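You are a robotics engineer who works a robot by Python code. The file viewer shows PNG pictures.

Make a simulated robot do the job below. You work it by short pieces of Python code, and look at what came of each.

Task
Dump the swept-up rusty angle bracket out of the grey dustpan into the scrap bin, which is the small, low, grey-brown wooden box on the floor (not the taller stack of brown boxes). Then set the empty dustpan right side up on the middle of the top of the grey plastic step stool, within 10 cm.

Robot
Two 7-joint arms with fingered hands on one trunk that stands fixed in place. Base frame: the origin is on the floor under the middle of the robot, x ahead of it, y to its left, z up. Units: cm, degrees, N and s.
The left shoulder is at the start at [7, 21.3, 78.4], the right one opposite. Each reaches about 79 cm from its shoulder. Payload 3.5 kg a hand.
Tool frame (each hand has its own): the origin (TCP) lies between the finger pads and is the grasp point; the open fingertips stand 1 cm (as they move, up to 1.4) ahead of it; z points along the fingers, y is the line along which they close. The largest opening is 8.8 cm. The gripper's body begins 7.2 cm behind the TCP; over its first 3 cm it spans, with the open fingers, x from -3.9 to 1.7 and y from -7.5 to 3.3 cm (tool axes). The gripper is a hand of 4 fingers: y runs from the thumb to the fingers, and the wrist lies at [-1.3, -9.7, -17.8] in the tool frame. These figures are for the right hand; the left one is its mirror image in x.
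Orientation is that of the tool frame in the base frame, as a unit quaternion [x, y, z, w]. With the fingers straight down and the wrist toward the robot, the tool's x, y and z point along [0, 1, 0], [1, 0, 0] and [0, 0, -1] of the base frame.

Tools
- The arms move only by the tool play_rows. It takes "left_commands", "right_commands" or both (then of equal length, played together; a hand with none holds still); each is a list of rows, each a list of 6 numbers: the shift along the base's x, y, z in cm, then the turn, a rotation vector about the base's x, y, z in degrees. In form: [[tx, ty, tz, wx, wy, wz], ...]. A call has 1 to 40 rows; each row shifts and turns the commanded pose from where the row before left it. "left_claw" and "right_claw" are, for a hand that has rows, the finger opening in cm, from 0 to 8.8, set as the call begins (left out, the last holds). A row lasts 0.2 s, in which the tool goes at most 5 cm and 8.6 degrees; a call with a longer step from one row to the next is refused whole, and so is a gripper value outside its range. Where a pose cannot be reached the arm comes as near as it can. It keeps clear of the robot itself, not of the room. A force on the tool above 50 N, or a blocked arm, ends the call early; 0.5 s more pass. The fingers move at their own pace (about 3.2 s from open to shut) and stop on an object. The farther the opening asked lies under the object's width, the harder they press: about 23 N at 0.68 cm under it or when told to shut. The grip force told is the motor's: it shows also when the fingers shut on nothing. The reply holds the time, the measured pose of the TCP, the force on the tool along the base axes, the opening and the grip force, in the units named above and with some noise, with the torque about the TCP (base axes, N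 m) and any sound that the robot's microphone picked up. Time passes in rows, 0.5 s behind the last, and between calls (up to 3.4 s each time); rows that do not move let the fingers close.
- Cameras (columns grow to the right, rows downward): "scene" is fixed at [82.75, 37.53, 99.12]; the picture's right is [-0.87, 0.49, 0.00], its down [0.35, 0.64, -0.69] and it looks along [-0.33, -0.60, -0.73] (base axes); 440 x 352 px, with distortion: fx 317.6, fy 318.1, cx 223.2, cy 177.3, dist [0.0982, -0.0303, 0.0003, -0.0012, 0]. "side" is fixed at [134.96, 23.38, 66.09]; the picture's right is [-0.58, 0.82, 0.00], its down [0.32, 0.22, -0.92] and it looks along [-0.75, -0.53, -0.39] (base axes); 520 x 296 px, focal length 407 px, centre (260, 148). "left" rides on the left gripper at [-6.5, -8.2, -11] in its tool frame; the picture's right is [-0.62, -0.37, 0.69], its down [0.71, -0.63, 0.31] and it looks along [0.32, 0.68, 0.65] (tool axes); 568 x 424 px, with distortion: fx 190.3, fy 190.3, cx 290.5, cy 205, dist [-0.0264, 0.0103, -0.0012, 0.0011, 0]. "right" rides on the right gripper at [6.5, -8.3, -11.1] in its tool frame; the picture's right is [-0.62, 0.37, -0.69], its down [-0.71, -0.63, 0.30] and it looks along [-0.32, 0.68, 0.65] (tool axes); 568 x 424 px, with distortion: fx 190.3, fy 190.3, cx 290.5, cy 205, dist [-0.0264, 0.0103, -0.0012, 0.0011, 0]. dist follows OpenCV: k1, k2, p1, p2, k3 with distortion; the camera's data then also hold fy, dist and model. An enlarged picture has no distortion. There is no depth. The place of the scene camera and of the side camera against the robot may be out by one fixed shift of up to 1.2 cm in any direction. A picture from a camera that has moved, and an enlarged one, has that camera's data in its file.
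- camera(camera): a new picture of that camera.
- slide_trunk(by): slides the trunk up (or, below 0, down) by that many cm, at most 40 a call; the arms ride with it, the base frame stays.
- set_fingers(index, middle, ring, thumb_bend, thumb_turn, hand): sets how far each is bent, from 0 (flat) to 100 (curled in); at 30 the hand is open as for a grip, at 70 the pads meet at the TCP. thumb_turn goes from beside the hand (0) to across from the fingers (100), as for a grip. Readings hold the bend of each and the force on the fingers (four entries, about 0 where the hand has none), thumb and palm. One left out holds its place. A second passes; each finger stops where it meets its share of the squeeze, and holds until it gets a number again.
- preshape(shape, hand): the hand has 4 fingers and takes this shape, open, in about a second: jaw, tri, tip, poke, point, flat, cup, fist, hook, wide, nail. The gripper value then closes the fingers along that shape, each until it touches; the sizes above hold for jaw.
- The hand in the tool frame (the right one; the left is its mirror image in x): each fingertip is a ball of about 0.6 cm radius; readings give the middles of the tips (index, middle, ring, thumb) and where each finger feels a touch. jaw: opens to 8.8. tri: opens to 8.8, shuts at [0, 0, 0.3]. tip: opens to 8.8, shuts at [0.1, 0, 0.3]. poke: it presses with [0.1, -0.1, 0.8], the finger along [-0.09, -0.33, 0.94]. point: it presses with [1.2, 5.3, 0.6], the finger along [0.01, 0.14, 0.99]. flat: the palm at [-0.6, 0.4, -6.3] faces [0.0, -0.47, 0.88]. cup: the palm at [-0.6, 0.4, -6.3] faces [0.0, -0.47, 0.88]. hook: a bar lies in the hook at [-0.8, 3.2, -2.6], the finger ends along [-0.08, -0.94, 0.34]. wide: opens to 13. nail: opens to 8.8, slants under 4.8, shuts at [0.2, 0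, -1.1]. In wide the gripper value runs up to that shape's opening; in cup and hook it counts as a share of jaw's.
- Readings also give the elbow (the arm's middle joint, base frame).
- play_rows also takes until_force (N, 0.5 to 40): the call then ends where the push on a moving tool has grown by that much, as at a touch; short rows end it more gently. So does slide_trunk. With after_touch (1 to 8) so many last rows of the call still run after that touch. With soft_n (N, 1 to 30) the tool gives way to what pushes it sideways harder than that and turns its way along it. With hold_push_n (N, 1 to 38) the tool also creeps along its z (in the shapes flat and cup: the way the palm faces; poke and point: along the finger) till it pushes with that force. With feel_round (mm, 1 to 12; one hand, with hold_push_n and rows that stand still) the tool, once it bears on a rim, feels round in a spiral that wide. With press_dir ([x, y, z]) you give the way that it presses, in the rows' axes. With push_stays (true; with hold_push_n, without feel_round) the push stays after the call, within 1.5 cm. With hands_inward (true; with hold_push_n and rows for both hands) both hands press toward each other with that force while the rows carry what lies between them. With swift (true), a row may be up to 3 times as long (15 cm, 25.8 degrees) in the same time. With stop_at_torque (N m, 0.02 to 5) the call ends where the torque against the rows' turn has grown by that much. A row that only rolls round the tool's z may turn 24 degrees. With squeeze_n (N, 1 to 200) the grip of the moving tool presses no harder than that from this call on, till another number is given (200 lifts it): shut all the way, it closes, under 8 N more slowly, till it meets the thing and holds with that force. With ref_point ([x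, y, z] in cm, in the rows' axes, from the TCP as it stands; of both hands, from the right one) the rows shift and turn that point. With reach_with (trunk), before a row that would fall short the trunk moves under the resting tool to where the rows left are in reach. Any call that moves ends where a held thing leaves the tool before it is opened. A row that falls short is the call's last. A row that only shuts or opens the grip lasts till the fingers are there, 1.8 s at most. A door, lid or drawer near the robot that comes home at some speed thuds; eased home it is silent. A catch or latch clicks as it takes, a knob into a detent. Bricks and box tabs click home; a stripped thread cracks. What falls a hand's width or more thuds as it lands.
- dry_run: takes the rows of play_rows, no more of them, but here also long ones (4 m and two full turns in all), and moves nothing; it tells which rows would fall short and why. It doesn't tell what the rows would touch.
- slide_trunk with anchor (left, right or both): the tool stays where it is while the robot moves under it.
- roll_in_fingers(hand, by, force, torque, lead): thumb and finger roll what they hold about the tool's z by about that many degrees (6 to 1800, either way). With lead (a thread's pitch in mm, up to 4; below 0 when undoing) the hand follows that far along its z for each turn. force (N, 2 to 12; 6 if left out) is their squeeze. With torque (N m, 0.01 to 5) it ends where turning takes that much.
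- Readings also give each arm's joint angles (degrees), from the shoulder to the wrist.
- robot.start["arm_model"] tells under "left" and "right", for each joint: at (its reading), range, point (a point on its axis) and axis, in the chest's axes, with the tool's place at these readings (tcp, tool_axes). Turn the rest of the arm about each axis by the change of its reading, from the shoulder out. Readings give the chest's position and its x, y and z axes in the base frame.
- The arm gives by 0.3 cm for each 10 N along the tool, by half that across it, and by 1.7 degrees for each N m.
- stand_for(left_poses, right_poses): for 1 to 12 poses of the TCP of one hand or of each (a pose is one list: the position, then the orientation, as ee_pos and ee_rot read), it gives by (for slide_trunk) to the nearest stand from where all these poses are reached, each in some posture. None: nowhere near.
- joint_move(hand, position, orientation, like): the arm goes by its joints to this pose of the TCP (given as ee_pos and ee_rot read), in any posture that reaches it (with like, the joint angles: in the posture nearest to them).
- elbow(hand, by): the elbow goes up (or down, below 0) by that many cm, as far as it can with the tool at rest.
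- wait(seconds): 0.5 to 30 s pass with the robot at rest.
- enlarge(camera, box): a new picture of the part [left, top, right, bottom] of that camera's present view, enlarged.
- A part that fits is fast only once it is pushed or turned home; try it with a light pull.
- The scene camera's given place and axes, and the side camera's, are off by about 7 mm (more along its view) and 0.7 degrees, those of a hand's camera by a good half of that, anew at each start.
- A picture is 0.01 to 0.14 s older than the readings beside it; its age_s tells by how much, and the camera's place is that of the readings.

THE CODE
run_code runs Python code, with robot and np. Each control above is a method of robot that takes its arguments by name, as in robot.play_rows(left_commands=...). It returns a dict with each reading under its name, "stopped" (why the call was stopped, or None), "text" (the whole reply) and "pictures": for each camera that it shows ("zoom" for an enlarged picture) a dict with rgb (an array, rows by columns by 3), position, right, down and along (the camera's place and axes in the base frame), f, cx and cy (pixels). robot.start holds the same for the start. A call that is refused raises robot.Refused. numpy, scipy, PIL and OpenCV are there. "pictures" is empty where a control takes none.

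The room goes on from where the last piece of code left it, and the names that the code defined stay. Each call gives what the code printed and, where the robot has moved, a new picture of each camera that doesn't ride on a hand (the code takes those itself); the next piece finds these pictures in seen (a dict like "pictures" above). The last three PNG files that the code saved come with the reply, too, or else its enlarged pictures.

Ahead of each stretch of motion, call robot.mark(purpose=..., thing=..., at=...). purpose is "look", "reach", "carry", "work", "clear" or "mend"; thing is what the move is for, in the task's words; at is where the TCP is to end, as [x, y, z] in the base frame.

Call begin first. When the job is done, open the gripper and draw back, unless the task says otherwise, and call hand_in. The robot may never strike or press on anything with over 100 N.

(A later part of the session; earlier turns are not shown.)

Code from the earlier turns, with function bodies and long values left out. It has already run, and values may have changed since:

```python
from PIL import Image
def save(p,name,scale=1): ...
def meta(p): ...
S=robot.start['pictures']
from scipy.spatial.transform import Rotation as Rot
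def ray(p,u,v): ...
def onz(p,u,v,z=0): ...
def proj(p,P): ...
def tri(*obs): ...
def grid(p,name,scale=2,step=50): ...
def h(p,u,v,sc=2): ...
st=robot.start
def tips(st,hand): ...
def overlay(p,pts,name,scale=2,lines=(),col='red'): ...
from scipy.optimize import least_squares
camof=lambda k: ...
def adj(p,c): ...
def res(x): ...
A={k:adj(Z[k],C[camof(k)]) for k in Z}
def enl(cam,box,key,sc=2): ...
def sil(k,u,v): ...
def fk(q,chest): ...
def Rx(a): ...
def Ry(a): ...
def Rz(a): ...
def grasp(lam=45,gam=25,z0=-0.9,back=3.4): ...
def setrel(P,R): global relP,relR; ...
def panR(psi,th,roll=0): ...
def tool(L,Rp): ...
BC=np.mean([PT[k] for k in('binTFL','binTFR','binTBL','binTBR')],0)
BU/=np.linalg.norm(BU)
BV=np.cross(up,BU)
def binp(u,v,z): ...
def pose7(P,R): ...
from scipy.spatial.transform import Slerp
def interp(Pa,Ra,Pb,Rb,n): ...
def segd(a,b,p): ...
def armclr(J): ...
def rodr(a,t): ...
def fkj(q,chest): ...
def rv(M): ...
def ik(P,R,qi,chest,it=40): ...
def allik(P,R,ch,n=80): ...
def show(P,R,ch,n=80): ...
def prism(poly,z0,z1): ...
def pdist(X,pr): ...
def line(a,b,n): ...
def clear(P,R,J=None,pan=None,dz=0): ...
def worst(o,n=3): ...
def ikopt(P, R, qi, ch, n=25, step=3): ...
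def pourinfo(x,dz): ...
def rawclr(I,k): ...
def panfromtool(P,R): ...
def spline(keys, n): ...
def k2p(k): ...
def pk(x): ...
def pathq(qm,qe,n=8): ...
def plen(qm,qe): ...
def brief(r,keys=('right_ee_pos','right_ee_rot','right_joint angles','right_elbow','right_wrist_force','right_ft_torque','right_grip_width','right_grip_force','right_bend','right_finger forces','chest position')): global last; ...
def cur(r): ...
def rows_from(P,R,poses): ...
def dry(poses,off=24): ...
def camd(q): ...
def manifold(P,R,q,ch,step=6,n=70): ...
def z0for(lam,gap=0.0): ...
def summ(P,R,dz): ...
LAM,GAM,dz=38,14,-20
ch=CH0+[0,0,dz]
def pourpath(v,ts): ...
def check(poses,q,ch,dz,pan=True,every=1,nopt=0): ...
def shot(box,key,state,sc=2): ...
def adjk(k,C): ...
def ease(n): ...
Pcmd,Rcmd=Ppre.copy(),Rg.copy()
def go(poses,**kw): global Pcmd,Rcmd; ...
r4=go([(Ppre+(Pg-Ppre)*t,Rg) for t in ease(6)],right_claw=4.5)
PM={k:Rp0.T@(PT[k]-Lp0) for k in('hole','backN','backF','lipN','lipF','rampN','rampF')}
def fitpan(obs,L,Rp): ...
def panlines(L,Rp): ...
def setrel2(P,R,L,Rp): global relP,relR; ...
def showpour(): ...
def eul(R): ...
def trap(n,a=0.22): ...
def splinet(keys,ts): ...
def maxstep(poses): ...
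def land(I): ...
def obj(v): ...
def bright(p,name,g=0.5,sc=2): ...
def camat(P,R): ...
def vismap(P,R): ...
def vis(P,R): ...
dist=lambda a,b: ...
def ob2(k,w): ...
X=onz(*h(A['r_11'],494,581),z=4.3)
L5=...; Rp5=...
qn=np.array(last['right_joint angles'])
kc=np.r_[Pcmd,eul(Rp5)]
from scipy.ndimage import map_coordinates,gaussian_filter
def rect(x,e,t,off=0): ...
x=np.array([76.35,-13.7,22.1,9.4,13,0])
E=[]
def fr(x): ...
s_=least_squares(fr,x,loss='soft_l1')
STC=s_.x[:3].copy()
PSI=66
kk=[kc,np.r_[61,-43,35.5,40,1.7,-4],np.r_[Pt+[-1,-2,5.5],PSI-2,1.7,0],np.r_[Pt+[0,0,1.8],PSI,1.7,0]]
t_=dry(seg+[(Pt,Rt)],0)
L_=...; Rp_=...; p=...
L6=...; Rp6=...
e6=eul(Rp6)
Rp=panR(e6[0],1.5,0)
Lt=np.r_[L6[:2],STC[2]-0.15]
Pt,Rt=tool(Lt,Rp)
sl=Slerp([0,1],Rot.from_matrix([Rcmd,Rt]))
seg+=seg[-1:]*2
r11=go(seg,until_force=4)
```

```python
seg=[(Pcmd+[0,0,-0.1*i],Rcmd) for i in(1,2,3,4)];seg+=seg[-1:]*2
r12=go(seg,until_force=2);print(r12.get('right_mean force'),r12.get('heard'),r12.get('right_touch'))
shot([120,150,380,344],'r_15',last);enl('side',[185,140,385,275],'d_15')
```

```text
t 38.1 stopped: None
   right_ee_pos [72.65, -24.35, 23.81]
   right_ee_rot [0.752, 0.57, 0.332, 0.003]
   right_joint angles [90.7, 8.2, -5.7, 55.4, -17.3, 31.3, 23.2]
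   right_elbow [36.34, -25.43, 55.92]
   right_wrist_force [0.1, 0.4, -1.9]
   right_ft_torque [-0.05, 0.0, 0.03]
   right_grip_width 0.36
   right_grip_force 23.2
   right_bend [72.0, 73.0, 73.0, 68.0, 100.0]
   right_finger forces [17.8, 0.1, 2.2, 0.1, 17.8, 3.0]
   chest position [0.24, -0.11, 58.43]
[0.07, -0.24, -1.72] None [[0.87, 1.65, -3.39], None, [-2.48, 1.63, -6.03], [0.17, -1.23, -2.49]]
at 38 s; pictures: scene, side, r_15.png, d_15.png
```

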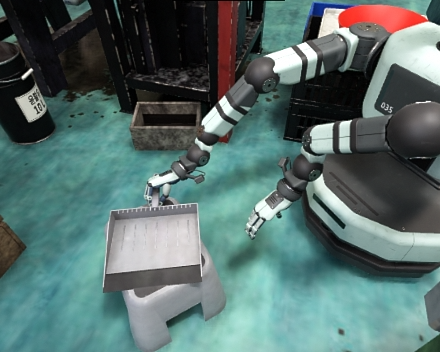

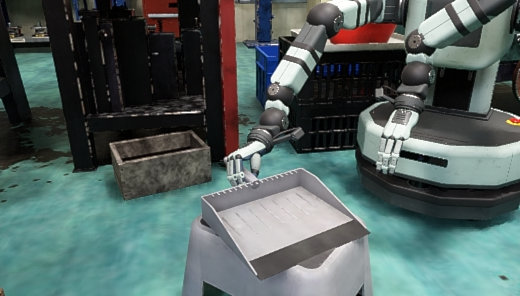

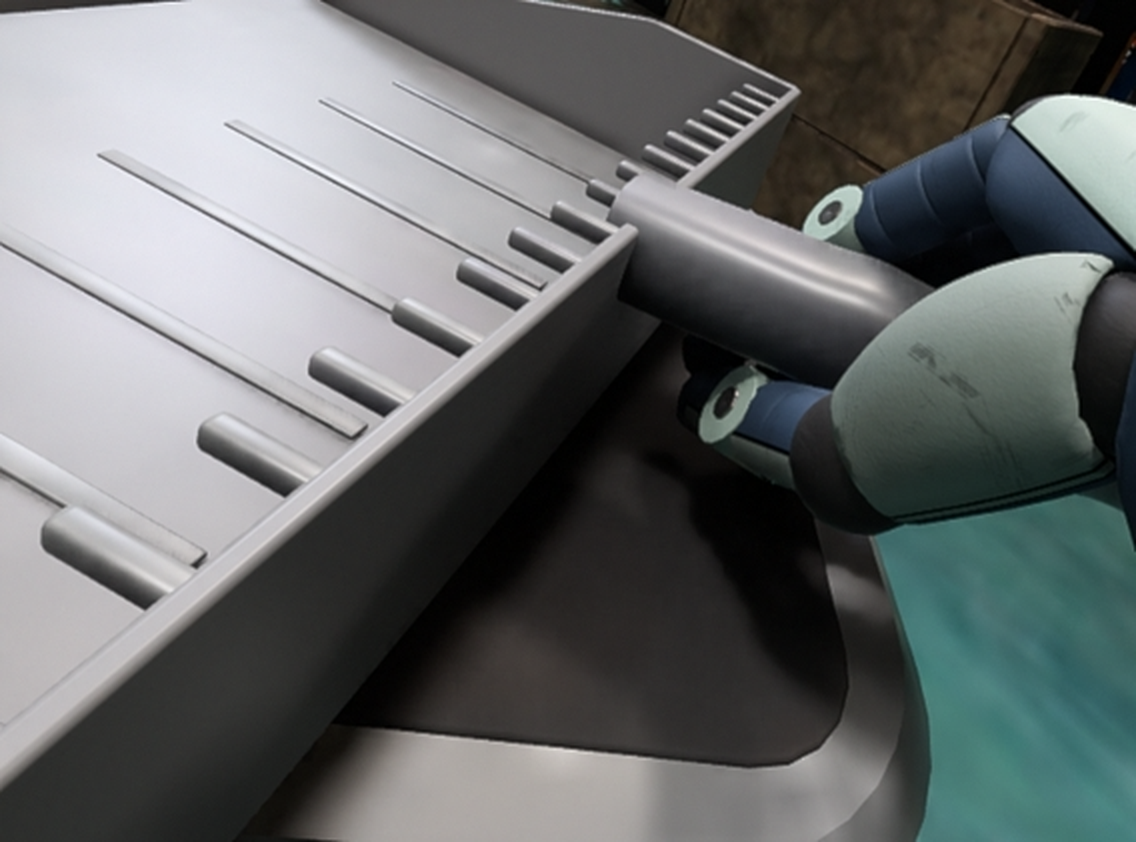

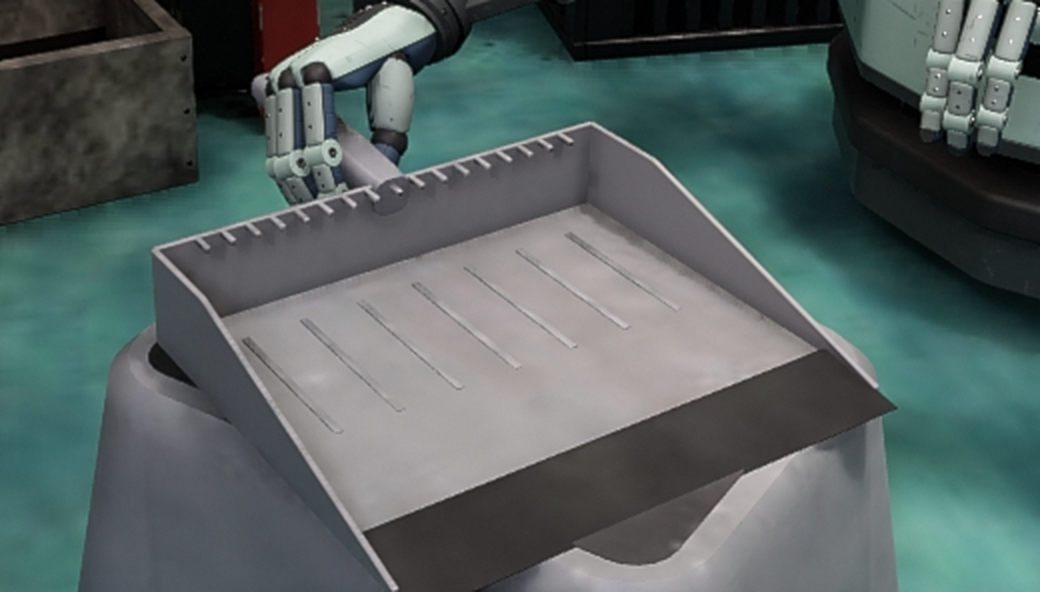

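```python
L_,Rp_=panfromtool(Pcmd,Rcmd);dv=Rp_@np.array([0,np.sin(np.radians(20)),np.cos(np.radians(20))])
steps=[0,0,0,0,.1,.15,.2,.3,.5,1,1.6,2.2,2.6];P=Pcmd.copy();seg=[]
for s_ in steps: P=P+dv*s_;seg.append((P,Rcmd))
for d_ in[(-1.3,0,2.4),(-1.8,-.5,2),(-2,-.8,1.6),(-1.8,-.8,1.2),(-1.2,-.6,.7),(-.5,-.2,.3)]: P=P+d_;seg.append((P,Rcmd))
Pc,Rc=Pcmd,Rcmd;t_=dry(seg,0);print(t_);check(seg,np.array(last['right_joint angles']),ch,dz,pan=False,every=3)
if t_.startswith('every row'):
    robot.mark(purpose='clear',thing='empty grey dustpan on the step stool',at=P.round(1).tolist())
    r13=go(seg,right_claw=8.8);print(r13.get('heard'))
    enl('scene',[75,160,255,304],'s_16');enl('side',[160,135,420,283],'d_16');shot(None,'r_16',last)
```

```text
every row is in reach
0 [ 73. -24.  24.] [ 89.   8.  -6.  54. -17.  30.  24.] 0.0 cam 14.6 el [ 36. -26.  55.] stoolT:-0.5(hand) stoolB:9.6(hand) left:13.4(fore)
3 [ 73. -24.  24.] [ 89.   8.  -6.  54. -17.  30.  24.] 0.0 cam 14.6 el [ 36. -26.  55.] stoolT:-0.5(hand) stoolB:9.6(hand) left:13.4(fore)
6 [ 72. -24.  24.] [ 90.   8.  -6.  55. -17.  31.  23.] 0.0 cam 14.6 el [ 36. -26.  56.] stoolT:-0.1(hand) stoolB:10.0(hand) left:13.5(fore)
9 [ 72. -24.  26.] [ 95.   8.  -6.  61. -17.  32.  22.] 0.0 cam 14.6 el [ 36. -26.  58.] stoolT:1.6(hand) stoolB:11.7(hand) left:14.0(upper)
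12 [ 70. -23.  32.] [109.   7.  -7.  78. -18.  35.  21.] 0.0 cam 14.6 el [ 36. -25.  65.] stoolT:7.6(hand) left:13.7(hand) tray:17.2(upper)
15 [ 65. -24.  38.] [124.   7. -12.  98. -25.  39.  15.] 0.0 cam 14.8 el [ 33. -26.  72.] left:13.1(hand) stoolT:13.8(hand) tray:17.2(upper)
18 [ 61. -26.  40.] [130.   8. -17. 107. -32.  41.   9.] 0.0 cam 15.1 el [ 31. -26.  75.] left:13.3(hand) stoolT:16.9(hand) tray:17.2(upper)
t 45.1 stopped: None
   right_ee_pos [61.29, -25.83, 40.26]
   right_ee_rot [0.752, 0.57, 0.331, 0.001]
   right_joint angles [130.6, 7.5, -18.3, 108.1, -33.3, 40.8, 8.9]
   right_elbow [30.99, -26.11, 75.05]
   right_wrist_force [0.6, 0.0, -0.1]
   right_ft_torque [0.01, 0.02, 0.0]
   right_grip_width 8.26
   right_grip_force 0.1
   right_bend [32.0, 30.0, 30.0, 34.0, 97.0]
   right_finger forces [0.1, 0.1, 0.0, 0.1, 0.1, 0.1]
   chest position [0.25, -0.04, 58.38]
None
at 45 s; pictures: scene, side, s_16.png, d_16.png, r_16.png
```

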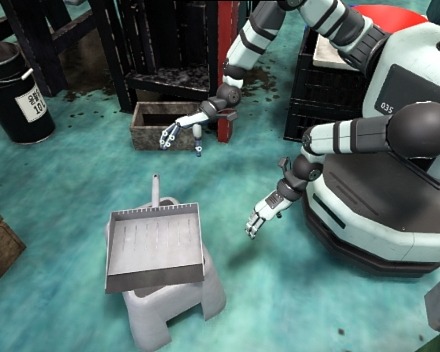

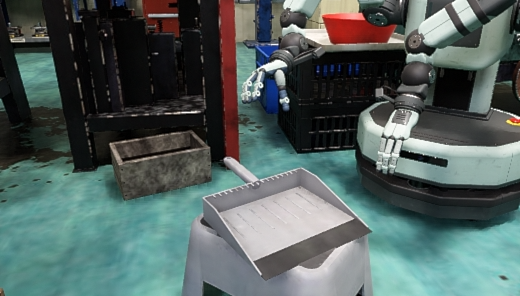

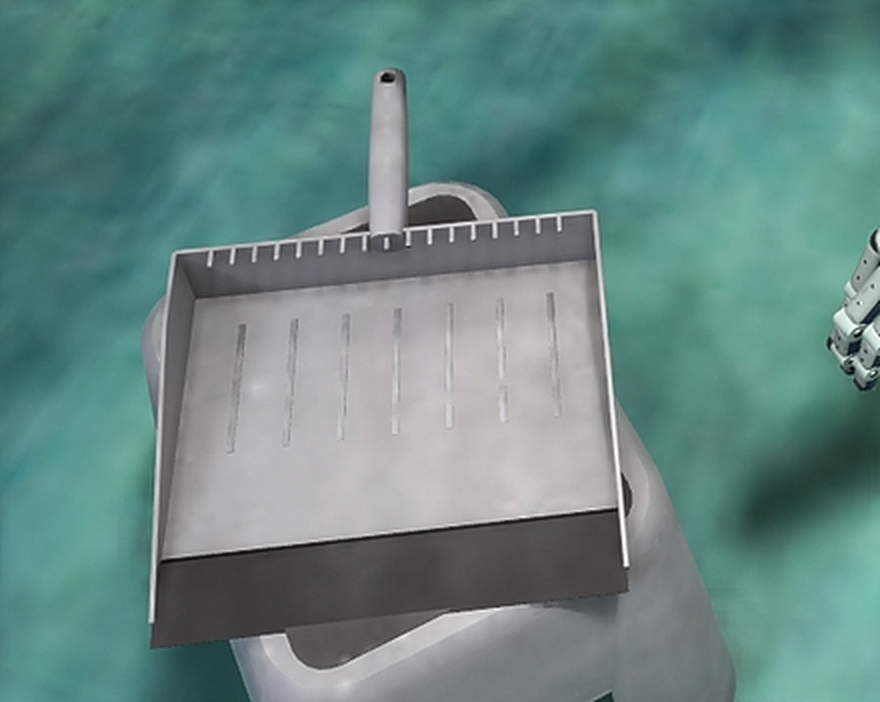

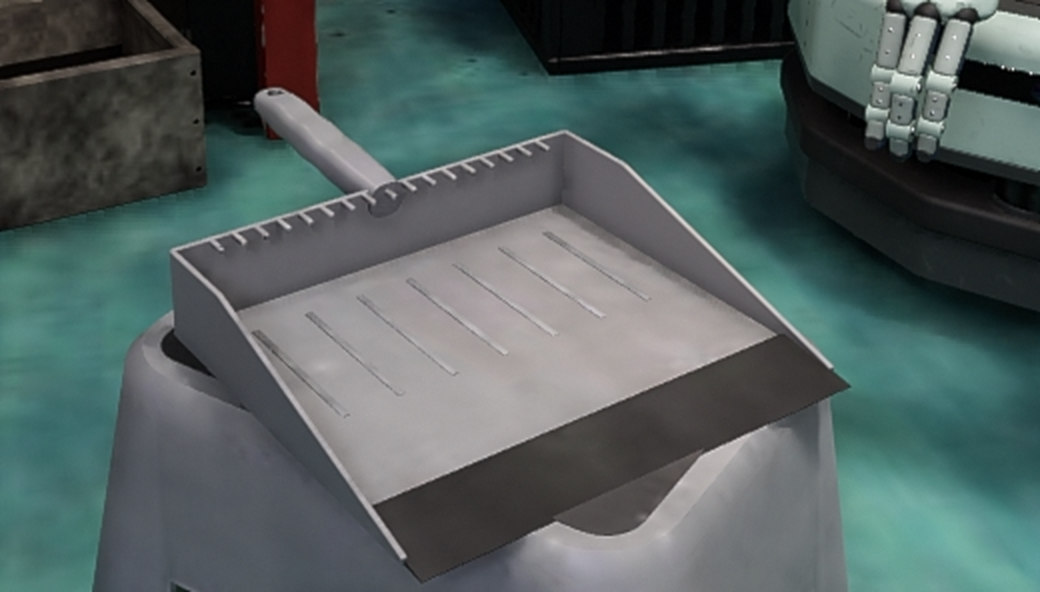

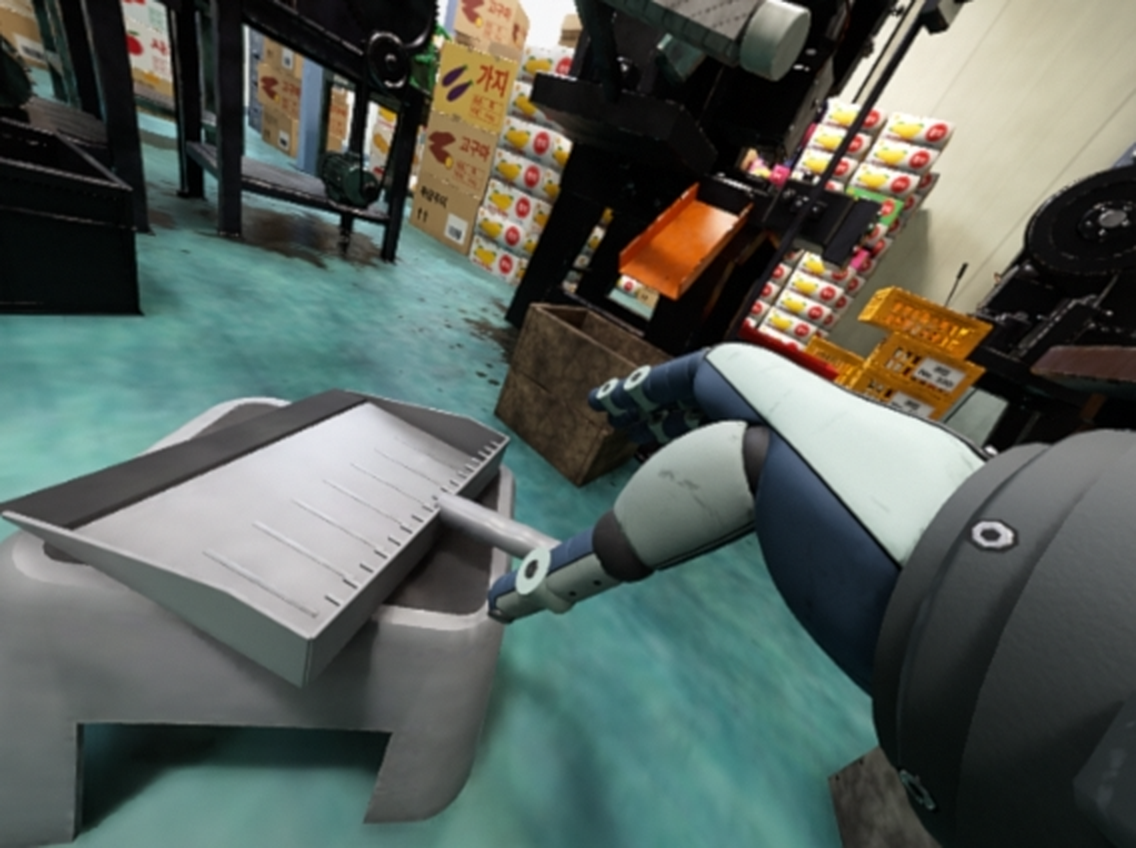

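```python
L7,Rp7=fitpan([('s_16','backN',596,210),('s_16','backF',173,252),('s_16','lipN',629,592),('s_16','lipF',150,648),('s_16','hole',388,77),('d_16','backN',567,131),('d_16','backF',172,250),('d_16','lipN',852,386),('d_16','lipF',421,582),('r_16','backF',509,438),('r_16','backN',310,638)],L_,Rp_)
for nm,f_ in(('tray middle',-10.75),('middle with handle',-17)): print(nm,np.linalg.norm((L7+f_*Rp7[:,0]-STC)[:2]).round(1),'cm from the stool middle')
for k,n in(('scene','a'),('side','b')):
    Image.fromarray(np.hstack([S[k]['rgb'],seen[k]['rgb'],np.clip(3*np.abs(np.asarray(S[k]['rgb'],int)-np.asarray(seen[k]['rgb'],int)),0,255)]).astype(np.uint8)).save(n+'.png')
```

```text
fit L [80.83 -1.67 22.11] psi,th,roll [68.1  0.3 -0. ] max res 0.11
tray middle 2.1 cm from the stool middle
middle with handle 4.2 cm from the stool middle
at 45 s; pictures: a.png, b.png
```

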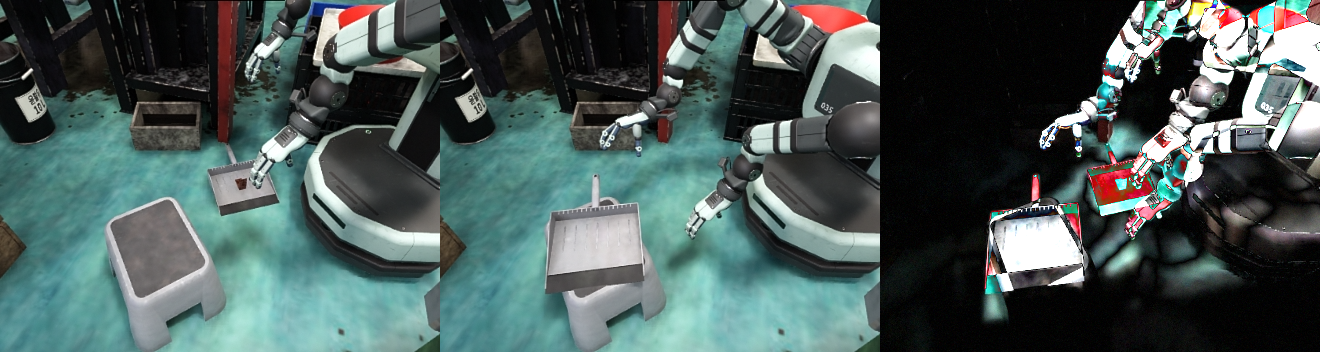

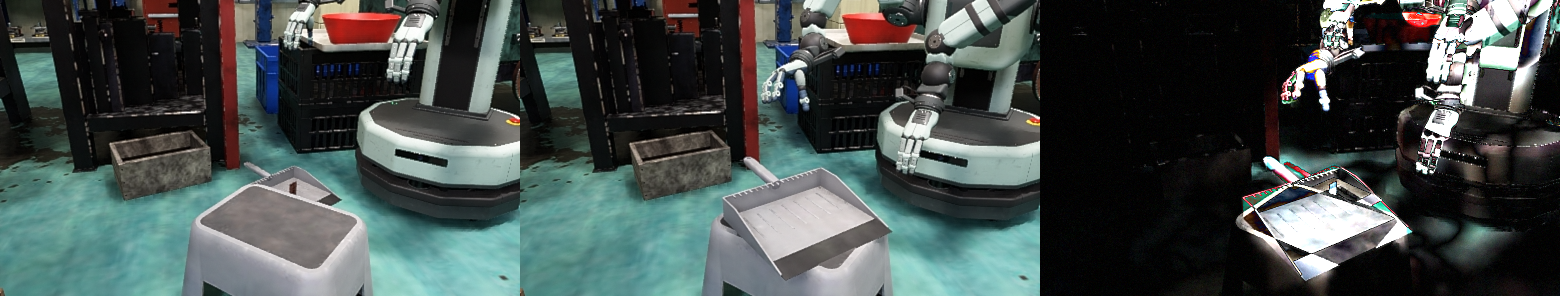

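Request:
hand_in()

```text
Handed in.
```

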